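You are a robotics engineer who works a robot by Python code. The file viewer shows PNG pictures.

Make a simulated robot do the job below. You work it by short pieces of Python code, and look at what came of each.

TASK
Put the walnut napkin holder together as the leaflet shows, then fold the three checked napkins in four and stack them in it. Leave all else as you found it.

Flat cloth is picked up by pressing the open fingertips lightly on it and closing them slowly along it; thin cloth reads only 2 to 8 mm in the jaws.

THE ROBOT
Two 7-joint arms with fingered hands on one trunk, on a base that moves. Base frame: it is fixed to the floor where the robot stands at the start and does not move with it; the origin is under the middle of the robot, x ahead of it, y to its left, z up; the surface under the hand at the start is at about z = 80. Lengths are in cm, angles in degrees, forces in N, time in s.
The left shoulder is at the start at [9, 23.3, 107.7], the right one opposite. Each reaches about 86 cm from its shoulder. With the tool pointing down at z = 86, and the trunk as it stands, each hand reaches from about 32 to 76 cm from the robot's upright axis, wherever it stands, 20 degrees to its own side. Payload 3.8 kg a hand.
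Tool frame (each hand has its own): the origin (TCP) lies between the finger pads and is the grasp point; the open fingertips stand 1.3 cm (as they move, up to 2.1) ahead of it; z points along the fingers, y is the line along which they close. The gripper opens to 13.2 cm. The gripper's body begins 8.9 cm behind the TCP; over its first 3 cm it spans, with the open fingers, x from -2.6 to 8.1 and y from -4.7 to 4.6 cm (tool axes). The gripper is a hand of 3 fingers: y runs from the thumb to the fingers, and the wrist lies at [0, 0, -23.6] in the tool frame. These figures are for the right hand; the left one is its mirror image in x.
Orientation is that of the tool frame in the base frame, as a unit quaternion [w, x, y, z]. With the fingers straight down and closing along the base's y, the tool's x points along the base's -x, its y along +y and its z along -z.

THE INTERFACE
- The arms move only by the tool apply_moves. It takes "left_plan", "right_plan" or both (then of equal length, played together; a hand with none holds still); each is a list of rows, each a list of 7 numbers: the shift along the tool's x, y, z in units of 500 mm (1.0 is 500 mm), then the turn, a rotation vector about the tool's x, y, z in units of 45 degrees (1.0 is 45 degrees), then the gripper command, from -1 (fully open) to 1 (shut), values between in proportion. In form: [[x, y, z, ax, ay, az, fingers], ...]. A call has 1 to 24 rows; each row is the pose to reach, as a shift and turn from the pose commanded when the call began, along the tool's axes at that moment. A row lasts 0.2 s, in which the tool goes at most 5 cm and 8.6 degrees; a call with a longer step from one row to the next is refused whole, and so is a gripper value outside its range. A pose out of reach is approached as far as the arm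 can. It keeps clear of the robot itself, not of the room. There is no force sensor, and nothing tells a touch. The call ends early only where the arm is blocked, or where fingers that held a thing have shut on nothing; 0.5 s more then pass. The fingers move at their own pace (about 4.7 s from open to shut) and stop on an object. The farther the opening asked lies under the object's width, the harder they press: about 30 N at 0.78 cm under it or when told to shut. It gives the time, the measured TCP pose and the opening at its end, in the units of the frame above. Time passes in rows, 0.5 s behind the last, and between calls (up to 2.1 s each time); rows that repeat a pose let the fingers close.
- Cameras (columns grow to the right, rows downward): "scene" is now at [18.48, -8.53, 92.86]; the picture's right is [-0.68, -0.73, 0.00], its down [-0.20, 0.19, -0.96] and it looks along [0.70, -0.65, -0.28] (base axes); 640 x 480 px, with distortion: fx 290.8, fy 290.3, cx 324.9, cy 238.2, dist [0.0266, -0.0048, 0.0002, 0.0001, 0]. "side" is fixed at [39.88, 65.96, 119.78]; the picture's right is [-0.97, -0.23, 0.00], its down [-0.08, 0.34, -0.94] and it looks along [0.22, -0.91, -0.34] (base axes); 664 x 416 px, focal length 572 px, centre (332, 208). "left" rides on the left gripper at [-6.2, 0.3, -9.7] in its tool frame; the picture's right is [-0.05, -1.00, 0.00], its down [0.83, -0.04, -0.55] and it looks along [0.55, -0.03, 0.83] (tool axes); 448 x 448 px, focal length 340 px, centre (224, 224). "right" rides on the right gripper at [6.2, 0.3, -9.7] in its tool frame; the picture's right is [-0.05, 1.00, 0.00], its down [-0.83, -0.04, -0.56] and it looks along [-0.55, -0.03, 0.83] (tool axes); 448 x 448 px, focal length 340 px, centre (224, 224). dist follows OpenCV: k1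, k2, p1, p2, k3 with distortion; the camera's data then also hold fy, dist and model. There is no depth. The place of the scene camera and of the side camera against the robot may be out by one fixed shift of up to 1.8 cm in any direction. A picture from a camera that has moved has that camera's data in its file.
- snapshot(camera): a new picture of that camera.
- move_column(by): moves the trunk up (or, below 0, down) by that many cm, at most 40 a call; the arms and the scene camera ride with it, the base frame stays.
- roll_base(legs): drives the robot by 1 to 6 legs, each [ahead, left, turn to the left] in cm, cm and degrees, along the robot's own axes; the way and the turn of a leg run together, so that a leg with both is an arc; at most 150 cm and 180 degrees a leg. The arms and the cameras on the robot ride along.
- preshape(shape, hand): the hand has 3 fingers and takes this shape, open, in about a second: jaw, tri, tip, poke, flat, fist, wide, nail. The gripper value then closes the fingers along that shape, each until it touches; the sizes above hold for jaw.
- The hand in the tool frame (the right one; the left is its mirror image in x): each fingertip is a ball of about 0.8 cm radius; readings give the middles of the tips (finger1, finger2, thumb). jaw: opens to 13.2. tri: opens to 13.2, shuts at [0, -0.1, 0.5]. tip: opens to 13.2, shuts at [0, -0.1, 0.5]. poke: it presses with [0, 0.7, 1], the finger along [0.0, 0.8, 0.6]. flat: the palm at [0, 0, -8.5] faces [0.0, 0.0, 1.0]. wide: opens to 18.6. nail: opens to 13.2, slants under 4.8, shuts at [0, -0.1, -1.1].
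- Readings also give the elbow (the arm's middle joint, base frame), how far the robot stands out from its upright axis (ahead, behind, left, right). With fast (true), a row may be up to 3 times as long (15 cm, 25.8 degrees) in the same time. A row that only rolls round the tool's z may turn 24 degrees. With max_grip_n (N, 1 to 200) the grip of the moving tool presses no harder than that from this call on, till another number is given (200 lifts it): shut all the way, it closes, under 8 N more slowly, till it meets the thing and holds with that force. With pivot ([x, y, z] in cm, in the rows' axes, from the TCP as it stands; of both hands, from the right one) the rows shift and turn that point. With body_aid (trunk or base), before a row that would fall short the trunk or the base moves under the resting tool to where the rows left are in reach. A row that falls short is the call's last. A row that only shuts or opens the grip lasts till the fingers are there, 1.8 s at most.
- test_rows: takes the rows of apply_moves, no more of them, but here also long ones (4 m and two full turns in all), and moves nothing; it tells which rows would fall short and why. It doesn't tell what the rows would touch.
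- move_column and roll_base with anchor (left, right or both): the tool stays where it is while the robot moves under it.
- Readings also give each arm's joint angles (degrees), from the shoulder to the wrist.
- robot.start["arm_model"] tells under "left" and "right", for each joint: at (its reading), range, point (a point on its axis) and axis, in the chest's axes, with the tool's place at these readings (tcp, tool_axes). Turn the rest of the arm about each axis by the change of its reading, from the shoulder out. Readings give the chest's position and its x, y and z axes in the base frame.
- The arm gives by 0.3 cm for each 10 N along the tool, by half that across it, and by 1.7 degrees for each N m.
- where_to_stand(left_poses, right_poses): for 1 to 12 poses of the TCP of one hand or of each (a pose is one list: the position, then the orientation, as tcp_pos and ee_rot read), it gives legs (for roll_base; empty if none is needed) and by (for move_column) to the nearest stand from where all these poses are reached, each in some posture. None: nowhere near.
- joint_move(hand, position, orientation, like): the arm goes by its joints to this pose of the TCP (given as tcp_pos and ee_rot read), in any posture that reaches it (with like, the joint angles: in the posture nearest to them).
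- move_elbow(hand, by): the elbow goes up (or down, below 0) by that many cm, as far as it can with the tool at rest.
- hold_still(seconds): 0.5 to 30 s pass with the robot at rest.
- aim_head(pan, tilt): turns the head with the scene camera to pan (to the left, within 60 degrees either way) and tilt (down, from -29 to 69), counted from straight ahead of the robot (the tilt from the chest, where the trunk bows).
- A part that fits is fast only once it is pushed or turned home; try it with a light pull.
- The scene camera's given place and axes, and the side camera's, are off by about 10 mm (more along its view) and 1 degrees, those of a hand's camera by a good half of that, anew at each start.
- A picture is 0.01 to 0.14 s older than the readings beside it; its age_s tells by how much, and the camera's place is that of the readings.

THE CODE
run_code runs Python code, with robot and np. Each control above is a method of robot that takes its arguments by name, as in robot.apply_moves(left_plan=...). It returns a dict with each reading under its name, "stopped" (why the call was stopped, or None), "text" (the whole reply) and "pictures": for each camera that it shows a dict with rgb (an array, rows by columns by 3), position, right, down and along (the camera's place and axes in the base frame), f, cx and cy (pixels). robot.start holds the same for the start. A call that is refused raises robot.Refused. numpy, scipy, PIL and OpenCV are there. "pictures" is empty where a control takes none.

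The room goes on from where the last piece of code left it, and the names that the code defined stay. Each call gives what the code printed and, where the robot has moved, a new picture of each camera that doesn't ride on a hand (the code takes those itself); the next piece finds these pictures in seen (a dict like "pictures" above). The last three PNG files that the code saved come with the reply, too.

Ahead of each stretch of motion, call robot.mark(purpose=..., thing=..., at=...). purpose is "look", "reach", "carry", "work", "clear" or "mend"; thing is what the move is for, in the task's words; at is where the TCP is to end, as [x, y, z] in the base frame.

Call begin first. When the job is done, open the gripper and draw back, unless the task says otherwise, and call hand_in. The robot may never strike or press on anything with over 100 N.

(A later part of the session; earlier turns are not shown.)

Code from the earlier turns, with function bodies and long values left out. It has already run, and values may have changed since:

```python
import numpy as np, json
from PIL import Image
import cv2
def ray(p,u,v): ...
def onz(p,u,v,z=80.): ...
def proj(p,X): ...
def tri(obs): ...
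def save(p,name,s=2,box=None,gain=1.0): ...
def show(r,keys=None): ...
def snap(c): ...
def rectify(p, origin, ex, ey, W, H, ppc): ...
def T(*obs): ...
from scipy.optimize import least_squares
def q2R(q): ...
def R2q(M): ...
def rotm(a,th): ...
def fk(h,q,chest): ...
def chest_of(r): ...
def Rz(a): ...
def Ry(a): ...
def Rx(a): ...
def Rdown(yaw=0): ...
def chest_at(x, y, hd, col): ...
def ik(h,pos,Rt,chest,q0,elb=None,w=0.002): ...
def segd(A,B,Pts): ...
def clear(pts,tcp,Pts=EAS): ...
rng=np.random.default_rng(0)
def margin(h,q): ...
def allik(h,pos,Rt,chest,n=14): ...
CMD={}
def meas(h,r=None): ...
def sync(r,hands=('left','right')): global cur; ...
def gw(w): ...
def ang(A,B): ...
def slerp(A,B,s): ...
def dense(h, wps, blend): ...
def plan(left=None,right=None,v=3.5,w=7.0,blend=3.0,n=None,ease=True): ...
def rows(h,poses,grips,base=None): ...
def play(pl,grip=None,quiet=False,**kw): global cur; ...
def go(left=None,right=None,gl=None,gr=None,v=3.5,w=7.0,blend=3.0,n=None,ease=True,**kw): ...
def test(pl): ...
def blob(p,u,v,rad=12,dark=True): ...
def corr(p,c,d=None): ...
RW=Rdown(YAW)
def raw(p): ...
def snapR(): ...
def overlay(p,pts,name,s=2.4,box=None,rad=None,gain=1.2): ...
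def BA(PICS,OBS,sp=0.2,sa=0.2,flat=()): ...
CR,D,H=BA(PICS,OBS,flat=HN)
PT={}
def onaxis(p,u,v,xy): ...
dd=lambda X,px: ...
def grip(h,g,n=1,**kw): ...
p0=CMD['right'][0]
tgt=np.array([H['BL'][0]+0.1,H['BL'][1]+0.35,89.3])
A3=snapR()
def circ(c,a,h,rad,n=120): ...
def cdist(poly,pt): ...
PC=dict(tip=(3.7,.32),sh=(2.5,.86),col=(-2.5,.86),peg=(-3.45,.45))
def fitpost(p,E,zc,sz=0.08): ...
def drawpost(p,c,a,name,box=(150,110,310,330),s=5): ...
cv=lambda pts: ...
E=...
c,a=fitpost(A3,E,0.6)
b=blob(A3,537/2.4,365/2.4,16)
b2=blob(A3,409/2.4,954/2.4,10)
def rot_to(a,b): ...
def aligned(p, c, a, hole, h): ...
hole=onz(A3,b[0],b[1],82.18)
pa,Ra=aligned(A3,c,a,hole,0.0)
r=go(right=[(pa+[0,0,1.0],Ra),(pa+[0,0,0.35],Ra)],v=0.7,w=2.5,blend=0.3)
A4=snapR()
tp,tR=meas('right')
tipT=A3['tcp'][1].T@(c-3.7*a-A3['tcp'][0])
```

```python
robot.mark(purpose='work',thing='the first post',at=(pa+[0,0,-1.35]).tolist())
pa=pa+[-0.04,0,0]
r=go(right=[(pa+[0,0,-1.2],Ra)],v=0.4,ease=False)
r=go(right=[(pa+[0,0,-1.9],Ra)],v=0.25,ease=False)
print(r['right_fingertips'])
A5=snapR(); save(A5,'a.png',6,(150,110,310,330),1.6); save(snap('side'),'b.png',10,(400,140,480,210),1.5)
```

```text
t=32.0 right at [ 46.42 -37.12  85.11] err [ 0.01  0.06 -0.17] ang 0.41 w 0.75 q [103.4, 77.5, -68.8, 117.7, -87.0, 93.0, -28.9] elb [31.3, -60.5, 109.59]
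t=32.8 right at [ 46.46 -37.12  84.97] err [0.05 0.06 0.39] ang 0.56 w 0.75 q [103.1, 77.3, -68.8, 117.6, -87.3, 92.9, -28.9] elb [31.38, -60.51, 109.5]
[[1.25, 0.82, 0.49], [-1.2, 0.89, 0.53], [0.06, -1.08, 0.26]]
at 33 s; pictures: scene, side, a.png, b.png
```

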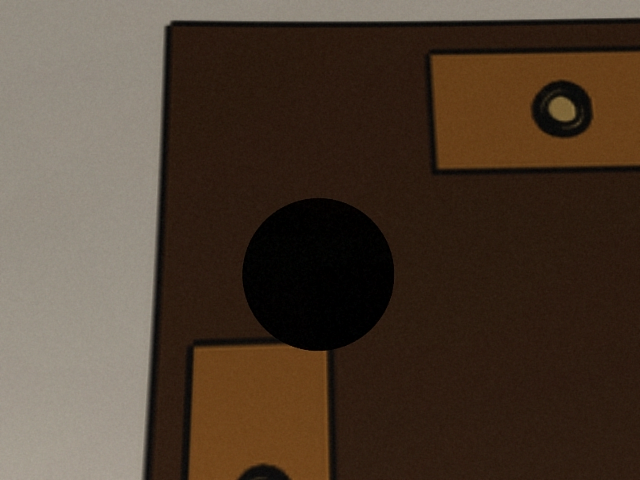

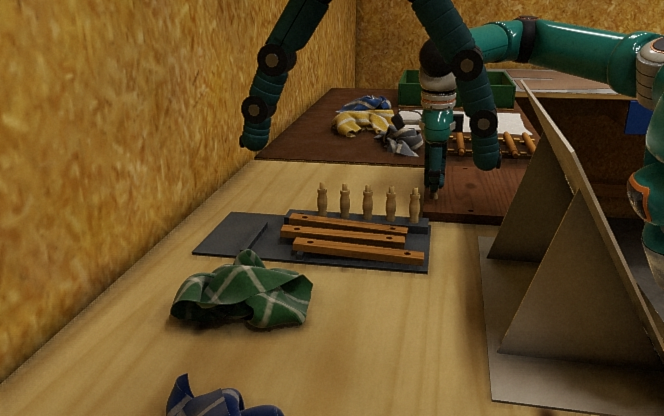

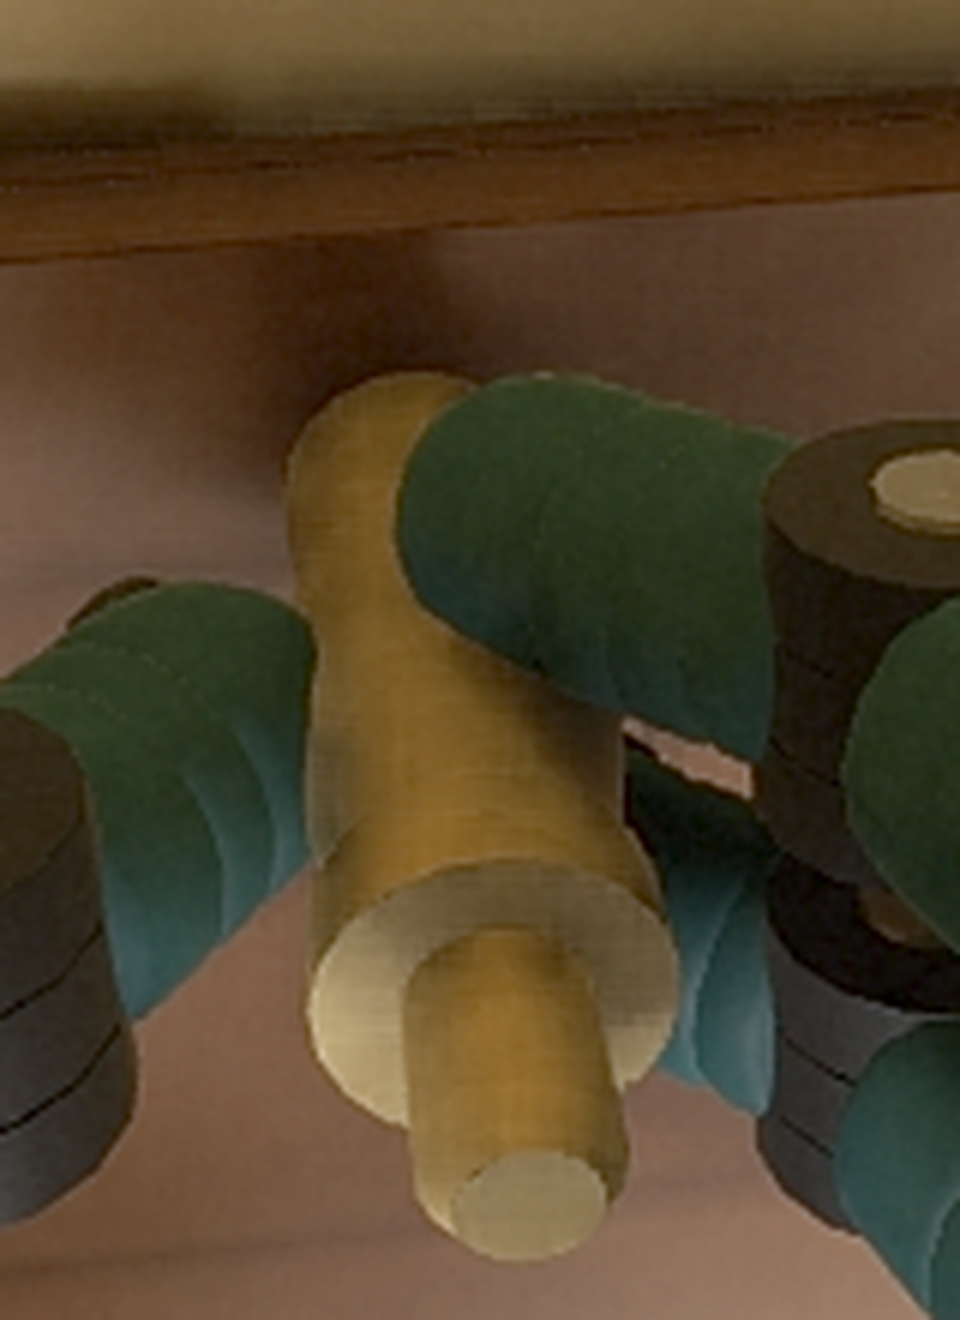

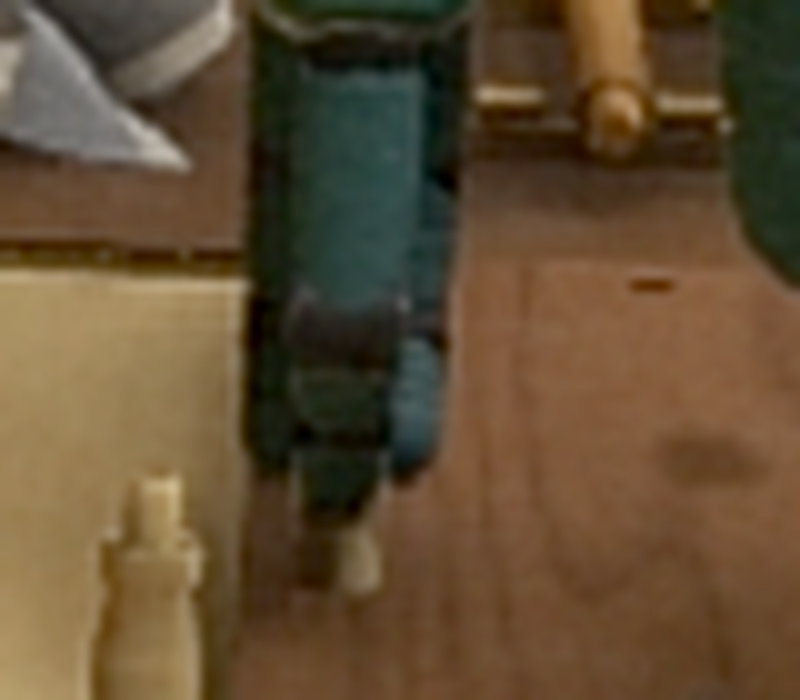

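```python
r=go(right=[(pa+[0,0,-0.95],Ra)],v=0.35,ease=False)
A6=snapR(); save(A6,'a.png',6,(150,110,310,330),1.6)
```

```text
t=33.7 right at [ 46.46 -37.11  85.33] err [ 0.05  0.07 -0.2 ] ang 0.24 w 0.75 q [103.5, 77.3, -68.5, 117.3, -86.5, 93.5, -29.1] elb [31.4, -60.41, 109.59]
at 34 s; pictures: scene, side, a.png
```

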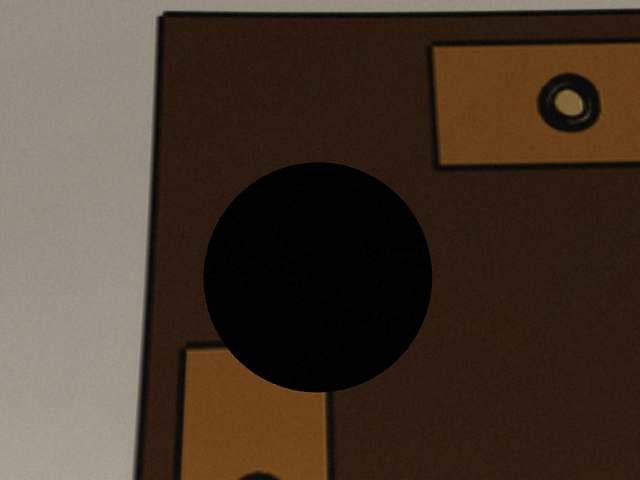

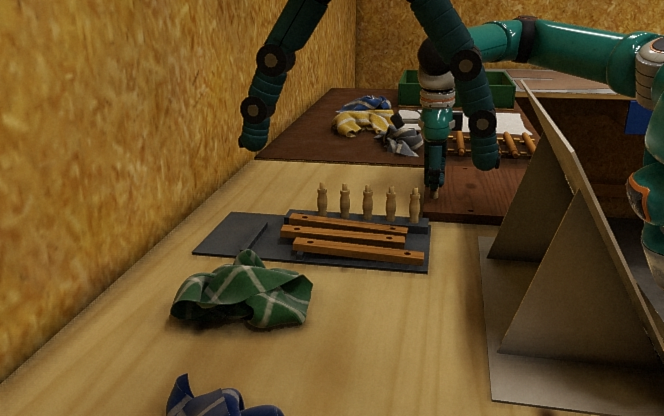

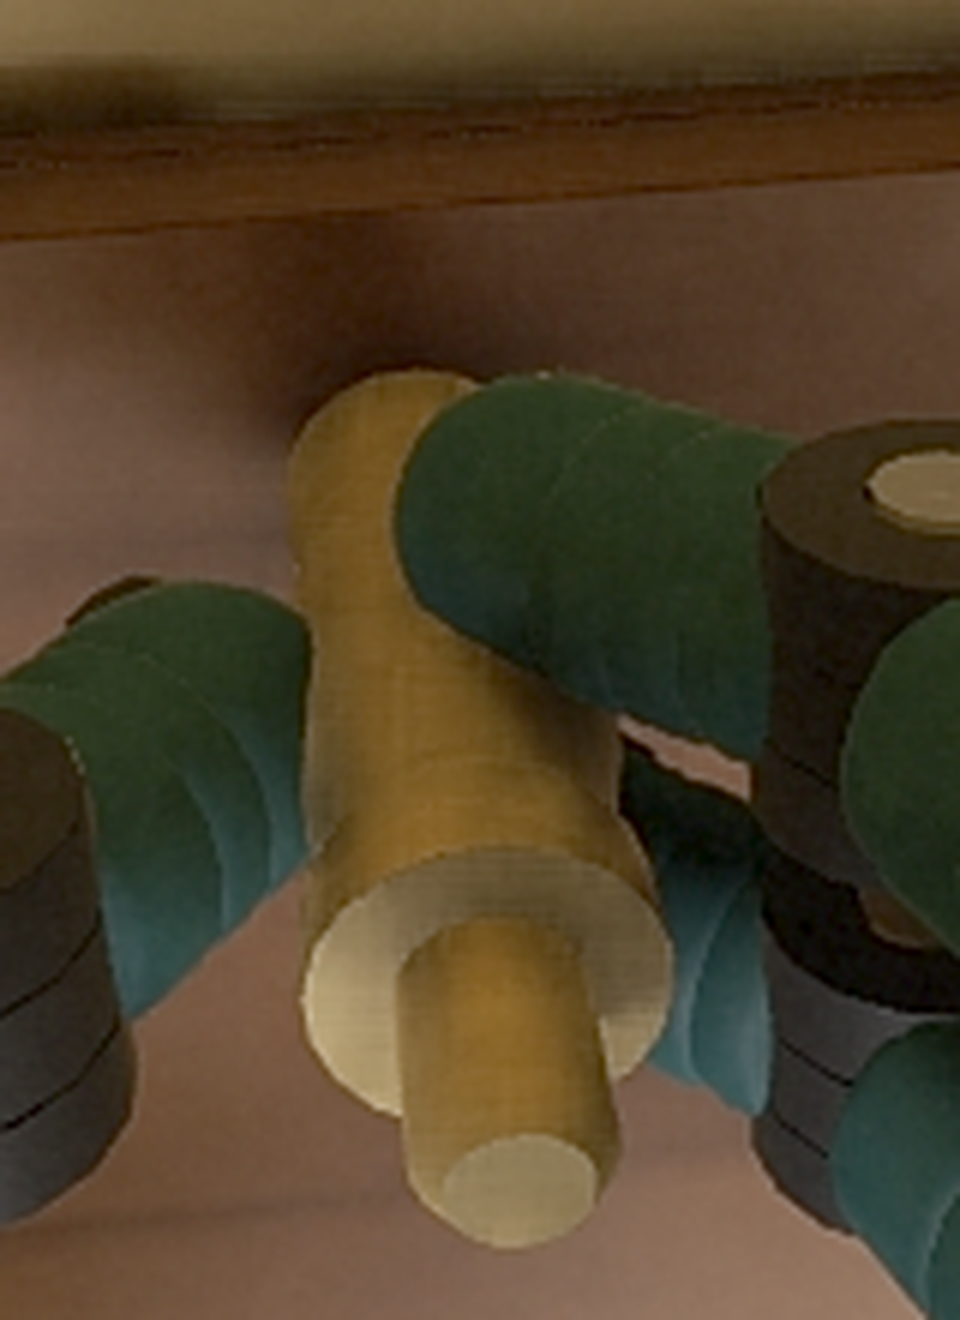

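```python
robot.mark(purpose='work',thing='the first post',at=(pa+[0,0,-1.4]).tolist())
r=go(right=[(pa+[0,0,0.3],Ra)],v=0.65,ease=False)
r=go(right=[(pa+[0,0,-2.5],Ra)],v=0.4,ease=False)
print(r['right_fingertips'])
A7=snapR(); save(A7,'a.png',6,(150,110,310,330),1.6); save(snap('side'),'b.png',10,(400,140,480,210),1.5)
```

```text
t=34.4 right at [ 46.44 -37.12  86.56] err [ 0.03  0.06 -0.22] ang 0.24 w 0.75 q [104.6, 77.6, -67.7, 117.2, -85.2, 94.8, -29.2] elb [31.28, -60.38, 110.11]
t=36.3 right at [ 46.46 -37.06  84.86] err [0.05 0.12 0.88] ang 0.59 w 0.85 q [103.2, 77.2, -69.7, 117.5, -87.6, 92.3, -29.0] elb [31.41, -60.41, 109.7]
[[1.2, 0.94, 0.4], [-1.23, 1.02, 0.54], [0.1, -1.02, 0.23]]
at 36 s; pictures: scene, side, a.png, b.png
```

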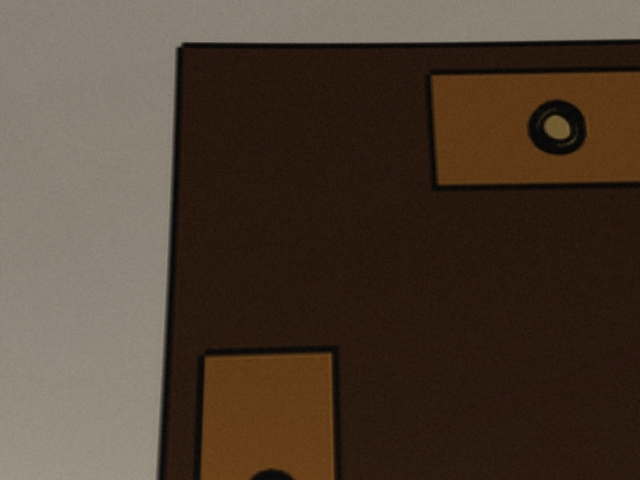

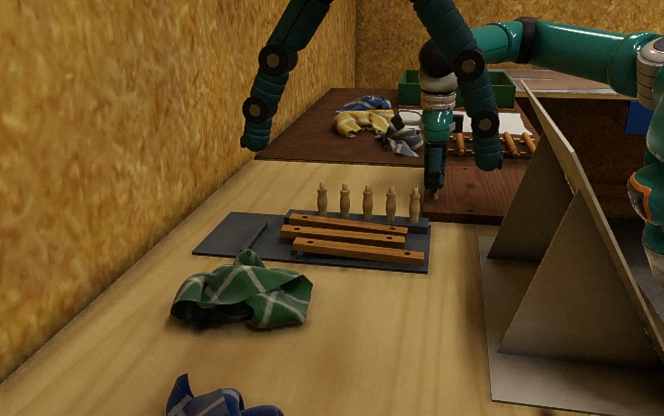

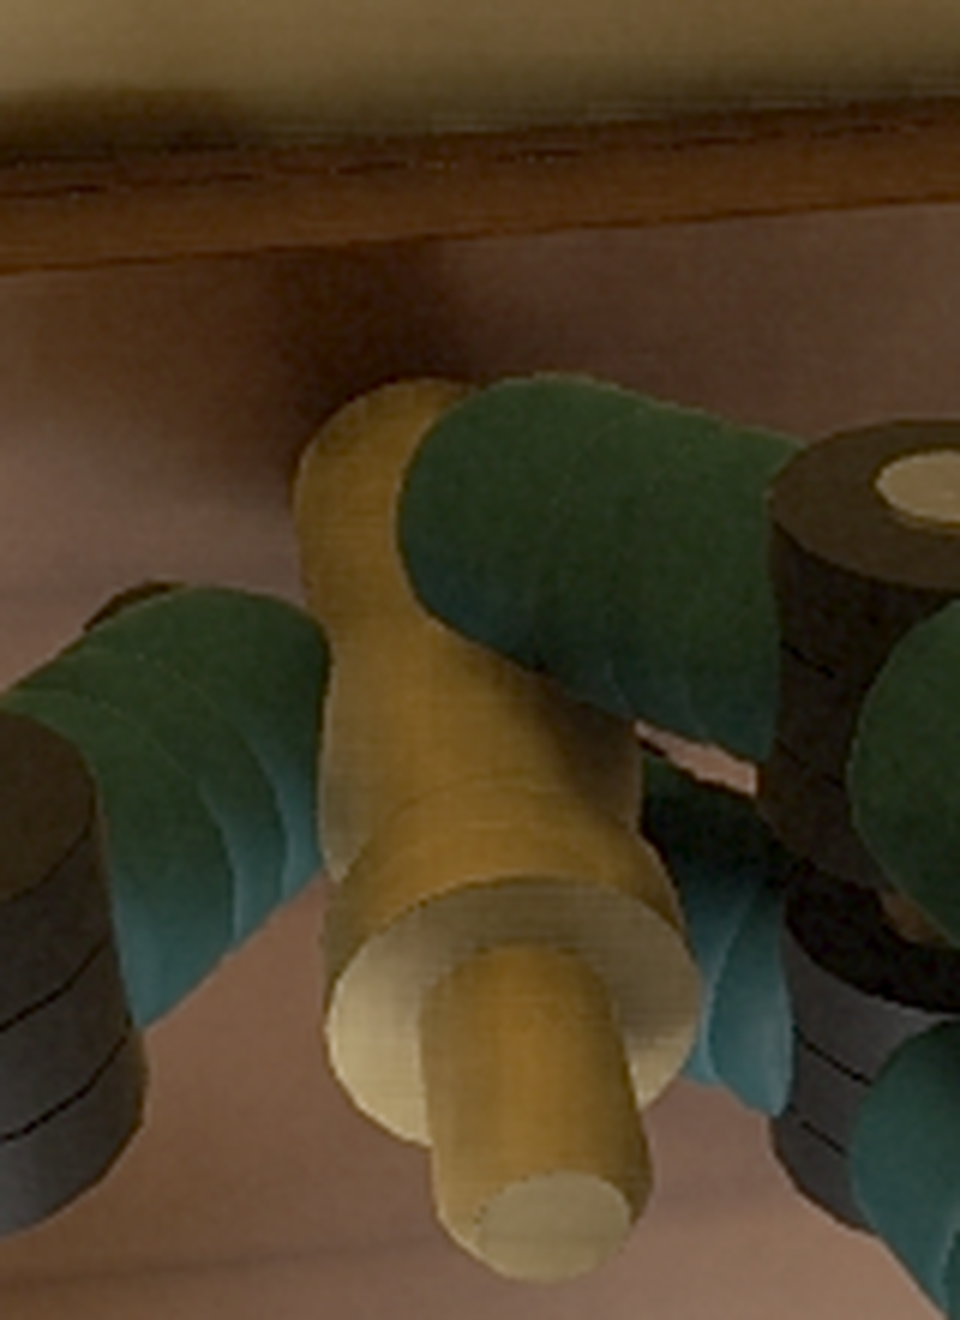

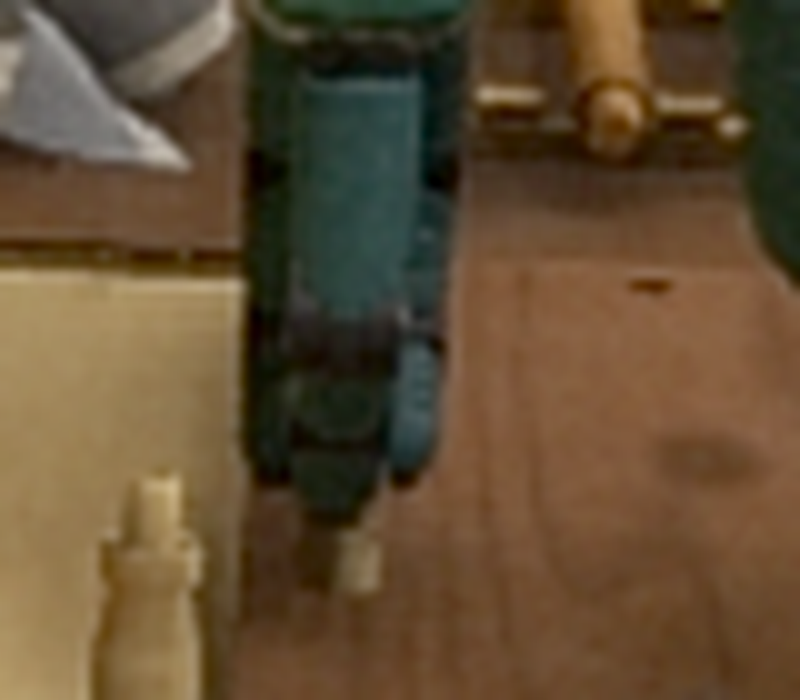

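```python
r=go(right=[(pa+[0,0,-0.95],Ra)],v=0.4,ease=False)
A8=snapR(); save(A8,'a.png',6,(150,110,310,330),1.6)
def shift(pA,pB,box):
    a=pA['rgb'][box[1]:box[3],box[0]:box[2]].astype(np.float32).mean(2); b=pB['rgb'].astype(np.float32).mean(2)
    W=np.float32([[1,0,box[0]],[0,1,box[1]]]); cc,W=cv2.findTransformECC(a,b,W,cv2.MOTION_TRANSLATION,(3,100,1e-5),None,3)
    return np.round([W[0,2]-box[0],W[1,2]-box[1],cc],2)
for nm,(x,y) in dict(first=(A5,A6),second=(A7,A8)).items():
    print(nm,'post top',shift(x,y,(205,255,262,320)),'plate corner',shift(x,y,(20,130,110,200)))
save(np.hstack([A7['rgb'],A8['rgb']]),'b.png',1.8,None,1.5)
```

```text
t=37.5 right at [ 46.44 -37.17  85.33] err [ 0.03  0.01 -0.2 ] ang 0.33 w 0.85 q [103.6, 77.4, -69.2, 117.3, -86.6, 93.0, -29.2] elb [31.32, -60.4, 109.9]
first post top [-1.1  -2.21  0.98] plate corner [ 3.64 -3.77  0.99]
second post top [ 1.55 -2.68  0.98] plate corner [ 1.8  -6.05  0.99]
at 38 s; pictures: scene, side, a.png, b.png
```

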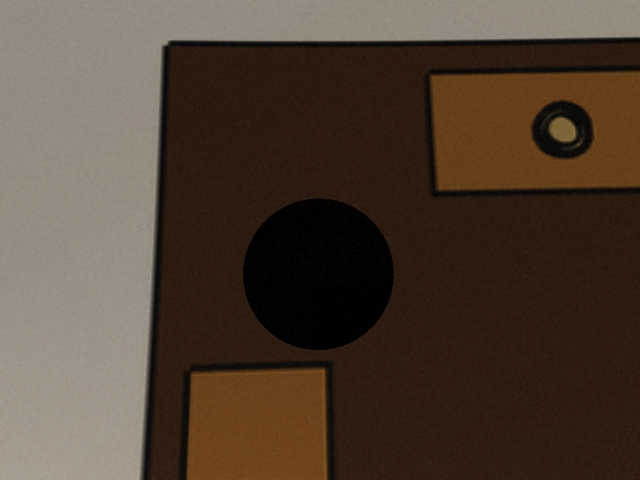

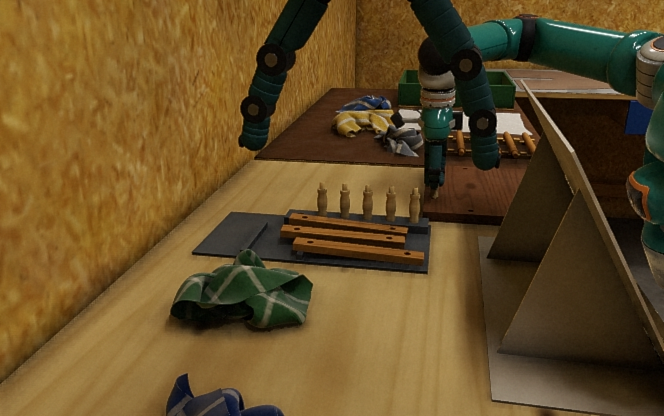

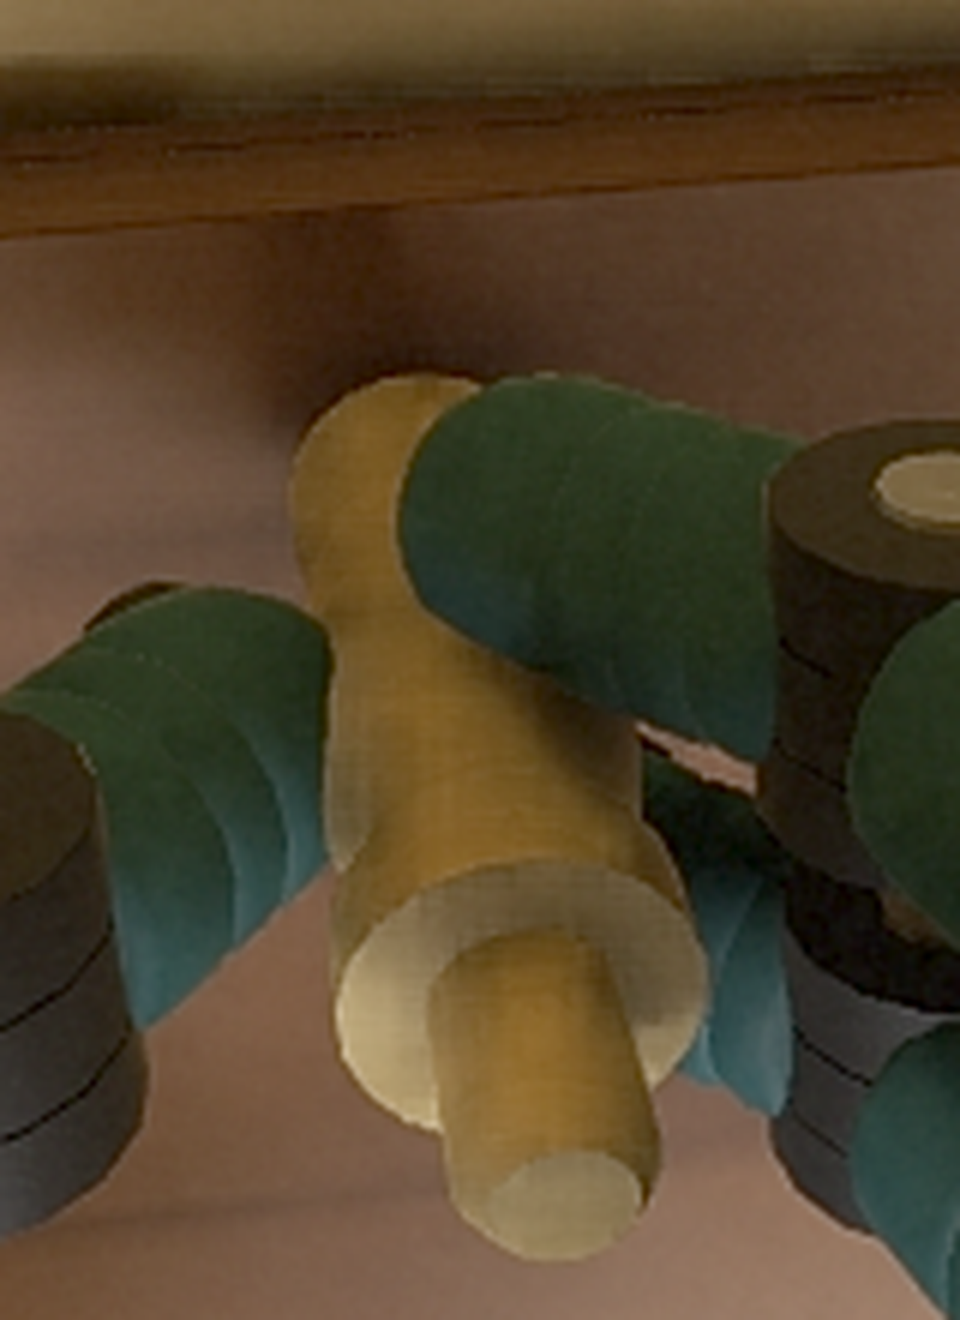

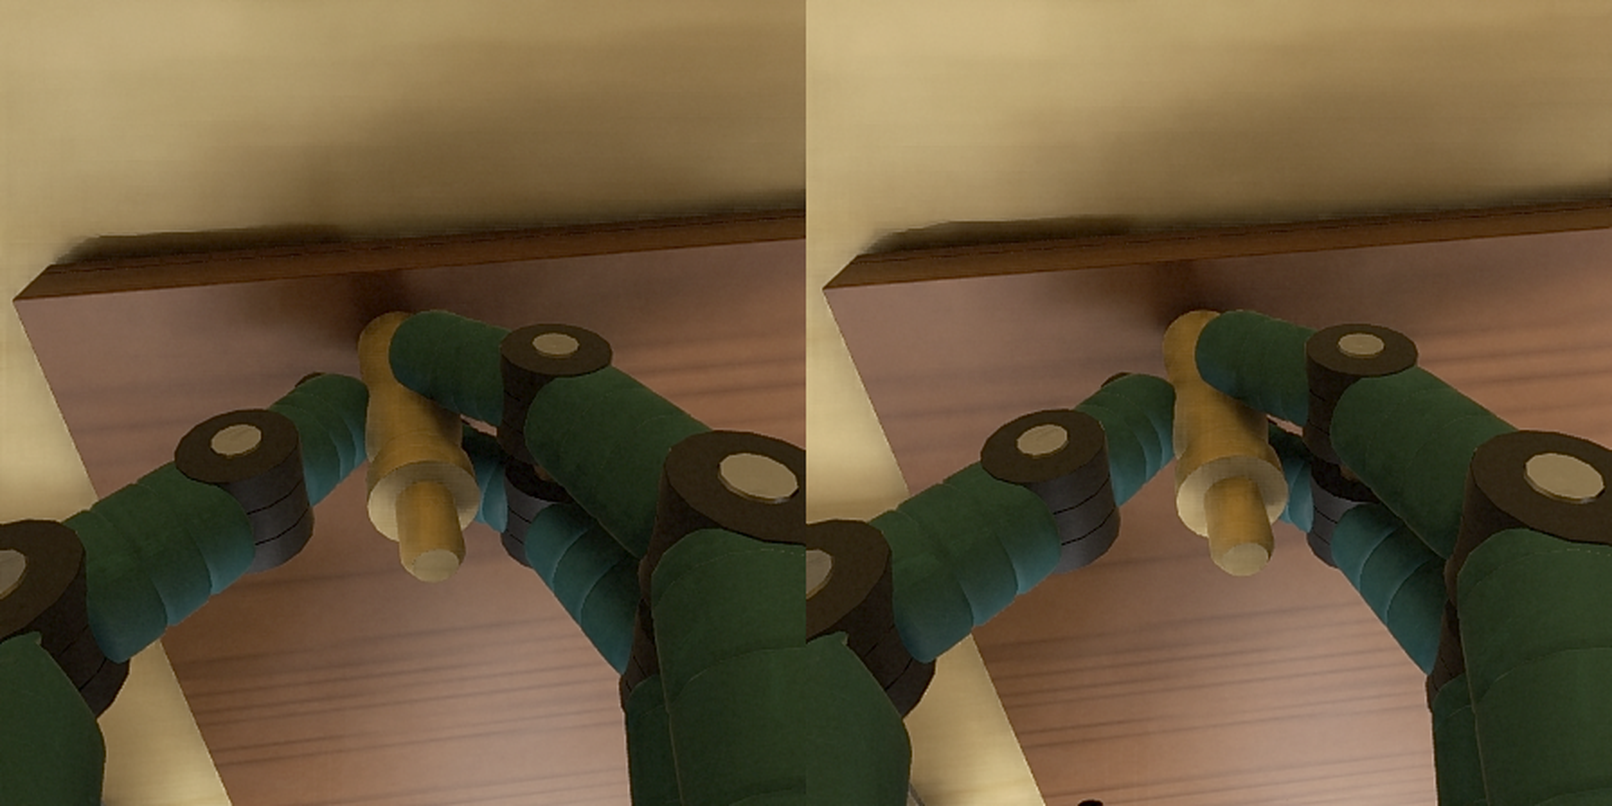

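```python
from scipy.ndimage import map_coordinates, gaussian_filter
def autofit(p,cT,aT,verbose=True):
    tp,tR=p['tcp']; c=tp+tR@cT; a=tR@aT
    im=np.stack([gaussian_filter(np.log(p['rgb'][...,k].astype(float)+12),0.7) for k in range(3)],-1)
    def samp(q): return np.stack([map_coordinates(im[...,k],[q[...,1]-0.5,q[...,0]-0.5],order=1) for k in range(3)],-1)
    arcs=dict(tip=[(0,360)],sh=[(140,400)],col=[(170,250)])
    def arcpts(c,a):
        out={}
        for k,rs in arcs.items():
            poly=proj(p,circ(c,a,*PC[k],n=49))[:-1]; ce=poly.mean(0); tn=np.roll(poly,-1,0)-np.roll(poly,1,0); nr=np.c_[tn[:,1],-tn[:,0]]; nr/=np.linalg.norm(nr,axis=1)[:,None]; nr*=np.sign(((poly-ce)*nr).sum(1))[:,None]
            an=np.degrees(np.arctan2(*(poly-ce).T[::-1]))%360; m=np.zeros(len(poly),bool)
            for lo,hi in rs: m|=((an>=lo)&(an<=hi))|((an+360>=lo)&(an+360<=hi))
            out[k]=(poly[m],nr[m])
        return out
    def un(x): a=np.array([x[3],x[4],1.]); return x[:3],a/np.linalg.norm(a)
    def score(x):
        s=0
        for k,(q,n) in arcpts(*un(x)).items(): s+=np.minimum(np.linalg.norm(samp(q+0.8*n)-samp(q-0.8*n),axis=1),0.35).mean()
        return s
    x=np.r_[c,a[:2]/a[2]]; best=(score(x),x)
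    for sc in (1,0.5,0.25):
        for i in range(350):
            y=best[1]+sc*rng.normal(size=5)*[0.08,0.1,0.1,0.02,0.04]; s=score(y)
            if s>best[0]: best=(s,y)
    x=best[1]; z0=c[2]
    for it in range(3):
        E={}
        for k,(q,n) in arcpts(*un(x)).items():
            t=np.arange(-2,2.01,0.2); Q=q[:,None]+t[None,:,None]*n[:,None]
            g=np.linalg.norm(samp(Q+0.6*n[:,None])-samp(Q-0.6*n[:,None]),axis=2); E[k]=Q[np.arange(len(q)),g.argmax(1)][g.max(1)>0.06]
        def f(x):
            c,a=un(x); e=[]
            for k,pts in E.items():
                poly=proj(p,circ(c,a,*PC[k])); e+=[cdist(poly,q)/0.5 for q in pts]
            return np.r_[e,(c[2]-z0)/0.15]
        s=least_squares(f,x,loss='soft_l1'); x=s.x
    c,a=un(x)
    if verbose: print('post in tool',tR.T@(c-tp),'tilt x,y',np.degrees(a[:2]),'rms',round(0.5*np.sqrt((s.fun**2).mean()),2),'foot',c-2.5*a)
    return c,a
cT=A3['tcp'][1].T@(c-A3['tcp'][0]); aT=A3['tcp'][1].T@a
for nm,p in dict(A3=A3,A4=A4,A5=A5,A6=A6,A7=A7,A8=A8).items():
    print(nm,end=' '); c_,a_=autofit(p,cT,aT)
drawpost(A8,c_,a_,'a.png')
```

```text
A3 post in tool [0.12 0.27 0.31] tilt x,y [ 0.2  -5.68] rms 0.54 foot [ 46.53 -37.3   86.32]
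A4 post in tool [0.11 0.26 0.31] tilt x,y [0.64 0.31] rms 0.51 foot [ 46.63 -37.43  83.87]
A5 post in tool [0.07 0.28 0.24] tilt x,y [0.26 0.29] rms 0.53 foot [ 46.54 -37.43  82.26]
A6 post in tool [0.11 0.25 0.3 ] tilt x,y [1.12 0.72] rms 0.47 foot [ 46.53 -37.41  82.55]
A7 post in tool [0.09 0.37 0.15] tilt x,y [0.02 0.12] rms 0.6 foot [ 46.57 -37.44  82.25]
A8 post in tool [0.13 0.36 0.18] tilt x,y [ 0.88 -0.54] rms 0.59 foot [ 46.55 -37.52  82.68]
at 38 s; pictures: a.png
```

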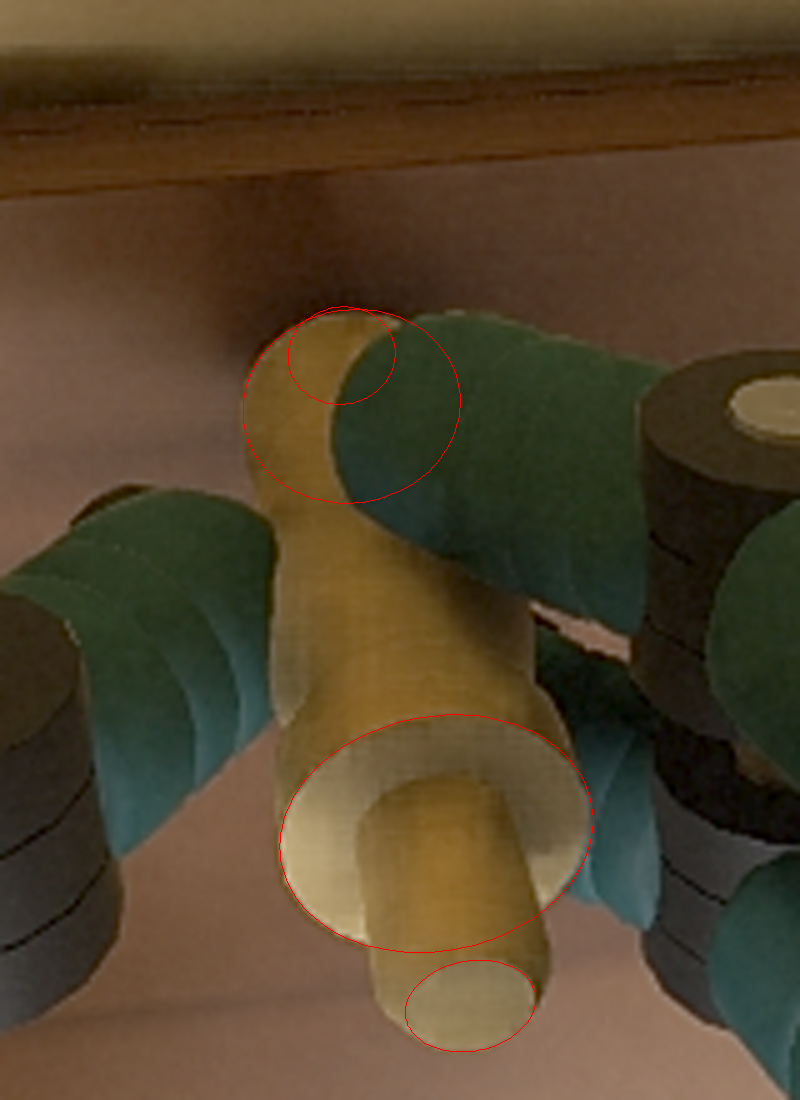

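```python
robot.mark(purpose='work',thing='the first post',at=(pa+[0,0,-1.5]).tolist())
r=go(right=[(pa+[0,0,0.4],Ra)],v=0.7,ease=False)
r=go(right=[(pa+[0,0,-3.2],Ra)],v=0.4,ease=False)
B1=snapR(); cT=A8['tcp'][1].T@(c_-A8['tcp'][0]); aT=A8['tcp'][1].T@a_
c1,a1=autofit(B1,cT,aT); print(r['right_fingertips'],r['chest position'])
save(B1,'a.png',6,(150,110,310,330),1.6); save(snap('side'),'b.png',10,(400,140,480,210),1.5)
```

```text
t=38.3 right at [ 46.44 -37.15  86.67] err [ 0.03  0.03 -0.21] ang 0.33 w 0.85 q [104.8, 77.7, -68.3, 117.1, -85.1, 94.4, -29.4] elb [31.29, -60.38, 110.39]
t=40.5 right at [ 46.49 -37.05  84.7 ] err [0.08 0.13 1.42] ang 0.84 w 1.02 q [102.4, 76.8, -69.0, 117.5, -88.4, 92.6, -28.5] elb [31.5, -60.29, 109.41]
post in tool [0.38 0.36 0.14] tilt x,y [  3.43 -11.05] rms 1.3 foot [ 46.74 -36.92  82.15]
[[1.15, 0.91, 0.41], [-1.18, 1.05, 0.4], [-0.08, -0.95, 0.11]] [4.45, -13.16, 106.38]
at 40 s; pictures: scene, side, a.png, b.png
```

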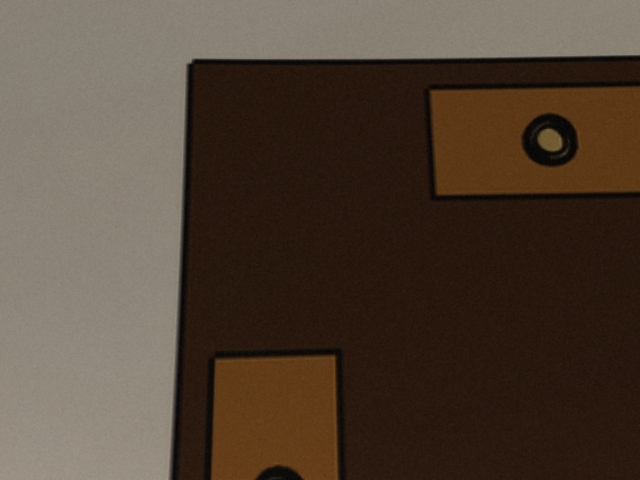

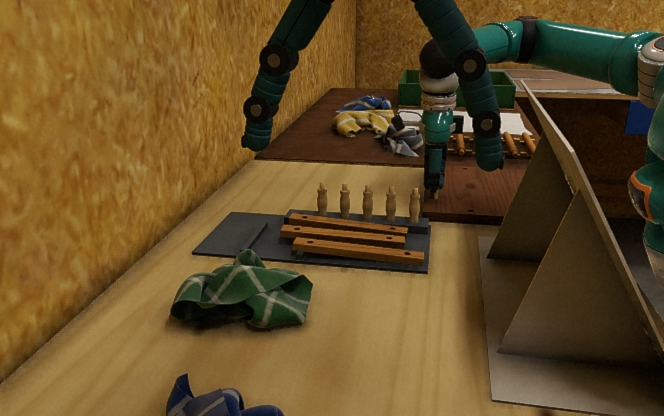

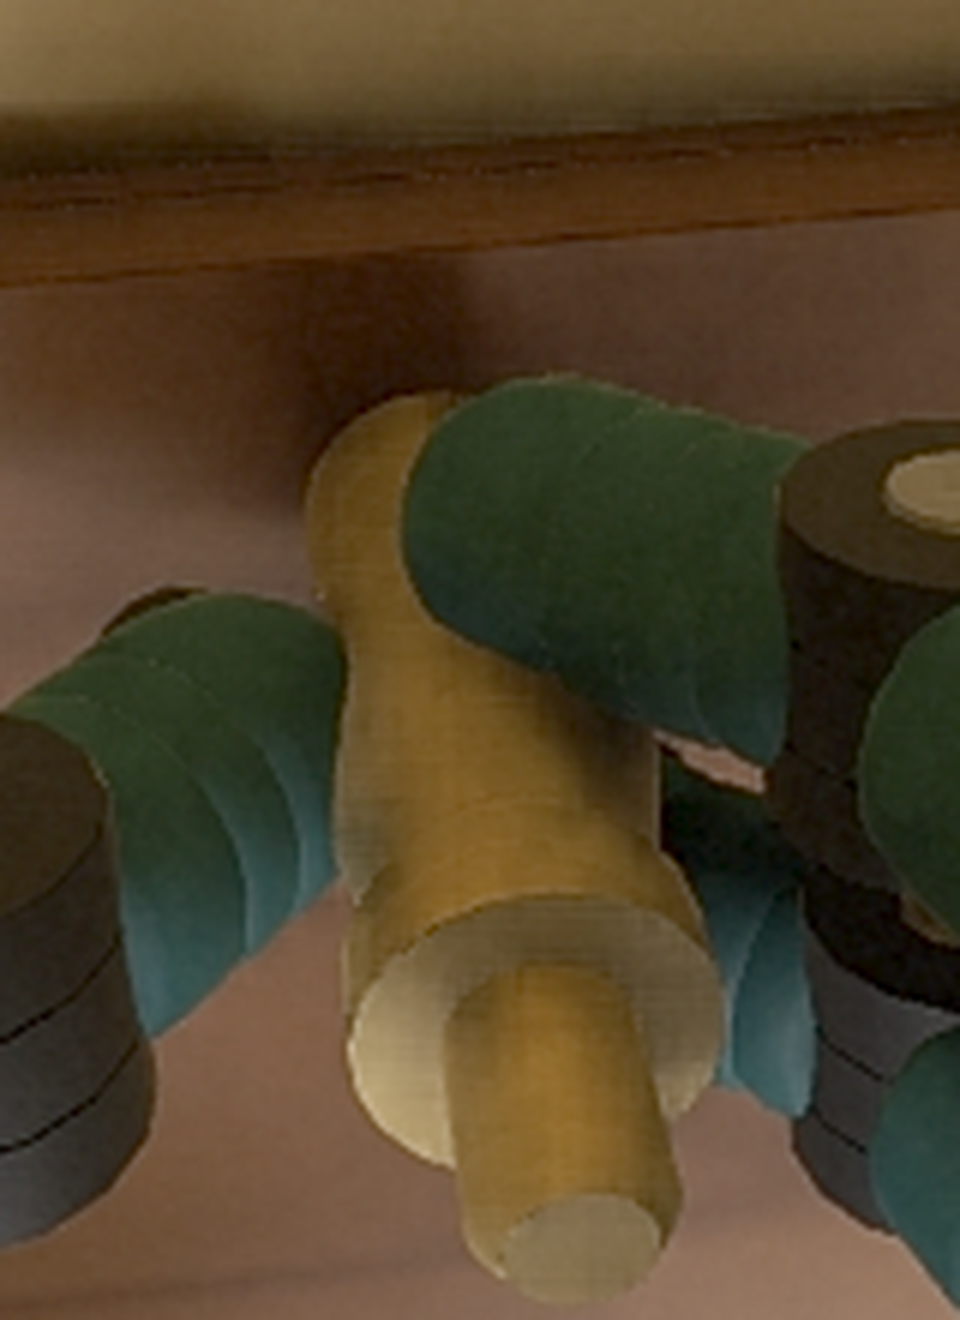

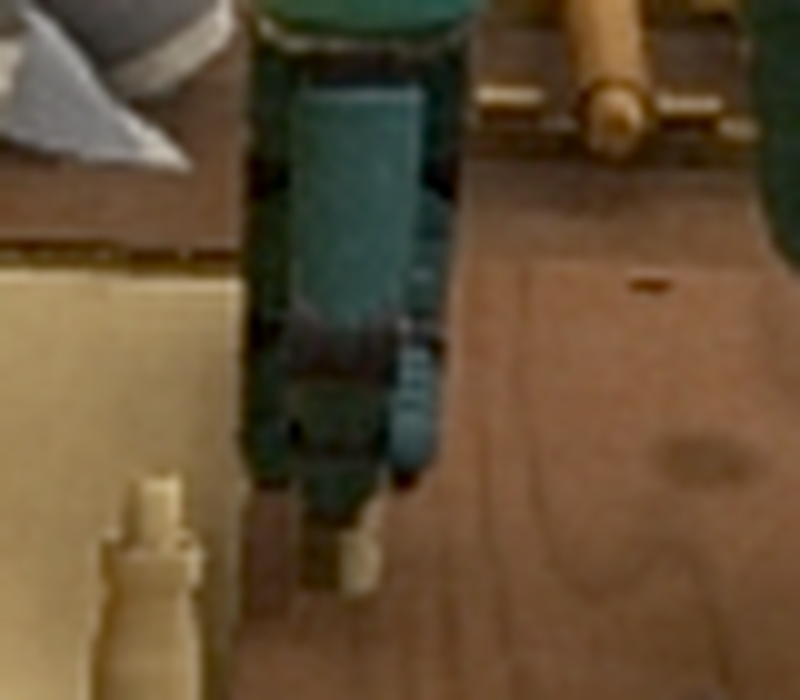

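```python
def rel(pA,pB):
    s1=shift(pA,pB,(195,165,216,200)); s2=shift(pA,pB,(20,130,110,200)); s3=shift(pA,pB,(205,255,275,325)); return s1[:2],s2[:2],s3[:2]
BS=[]
for dz in (-1.45,-1.33):
    r=go(right=[(pa+[0,0,dz],Ra)],v=0.5,ease=False)
    p=snapR(); BS.append(p); print('foot, plate, top',rel(B1,p))
save(BS[-1],'a.png',6,(150,110,310,330),1.6)
```

```text
t=41.5 right at [ 46.49 -37.09  84.88] err [ 0.08  0.09 -0.15] ang 0.23 w 0.97 q [102.7, 77.0, -68.7, 117.4, -87.4, 93.1, -28.8] elb [31.49, -60.41, 109.5]
foot, plate, top (array([ 0.1 , -2.35]), array([-0.2 , -2.35]), array([ 1.75, -3.35]))
t=42.1 right at [ 46.48 -37.13  84.97] err [ 0.07  0.05 -0.18] ang 0.22 w 0.95 q [102.7, 77.1, -68.6, 117.3, -87.3, 93.1, -29.0] elb [31.39, -60.41, 109.5]
foot, plate, top (array([-1.12, -2.9 ]), array([-0.67, -3.98]), array([ 3.46, -3.61]))
at 42 s; pictures: scene, side, a.png
```

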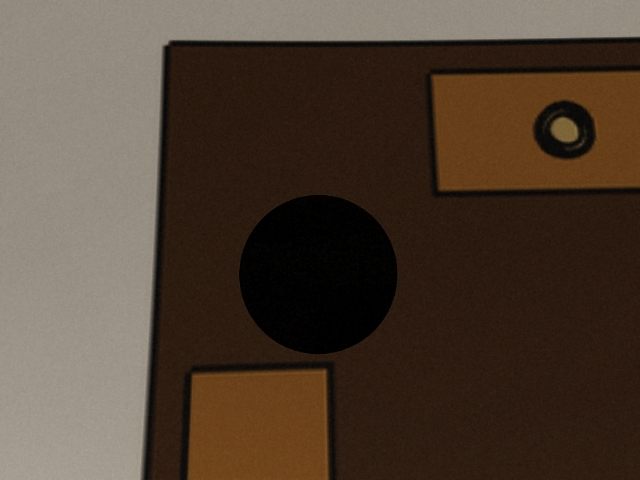

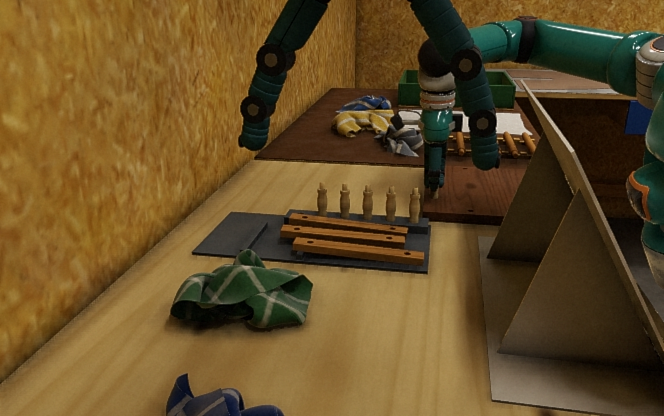

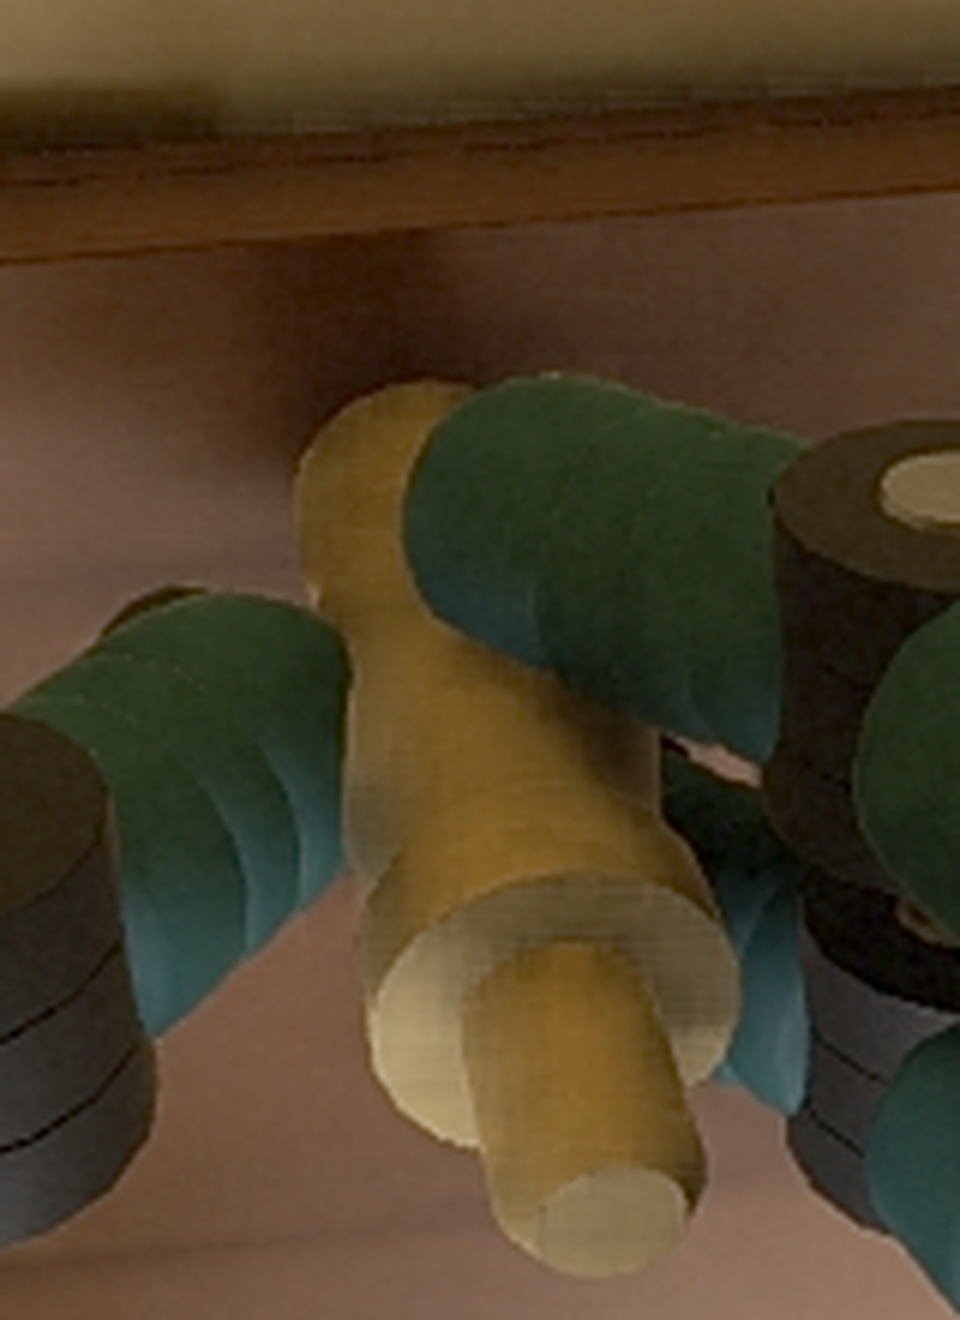

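```python
r=go(right=[(pa+[0,0.03,-1.75],Ra)],v=0.45,ease=False)
RG=Ra.copy()
def release_and_reach(k,name,lift=5.5):
    p0=CMD['right'][0]; Rr=CMD['right'][1]
    robot.mark(purpose='clear',thing=name[0],at=(p0+[0,0,lift]).tolist())
    grip('right',gw(3.6),quiet=True)
    go(right=[(p0+[0,0,lift+0.3],Rr)],v=2.2,ease=False,quiet=True)
    pic=snapR()
    if k is not None: reach_post(k,name[1])
    return pic
def reach_post(k,name):
    c=np.array([PT[k][0],PT[k][1],84.7]); tgt=c-RG@np.array([0.07,0.25,0.45])+[-0.04,-0.03,0.18]
    robot.mark(purpose='reach',thing=name,at=tgt.tolist())
    p0=CMD['right'][0]; up=np.array([tgt[0],tgt[1],92.8])
    go(right=[([p0[0]*0.8+up[0]*0.2,p0[1]*0.8+up[1]*0.2,93.5],RG),(up,RG),(tgt+[0,0,5.5],RG)],v=3.2,blend=2,quiet=True)
    global PRE; PRE=snapR(); PRE['tgt']=tgt
C1=release_and_reach('p5',('the first post','the second post'))
save(C1,'a.png',2.4,None,1.3)
overlay(PRE,[PT[k] for k in ('p5','p4','p3')],'b.png',4,(120,100,340,340),0.32)
save(snap('side'),'c.png',8,(300,140,480,230),1.5)
```

```text
t=42.6 right at [ 46.46 -37.1   84.86] err [0.05 0.05 0.13] ang 0.3 w 0.95 q [102.5, 76.9, -68.6, 117.3, -87.6, 93.0, -28.8] elb [31.5, -60.38, 109.39]
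at 47 s; pictures: scene, side, a.png, b.png, c.png
```

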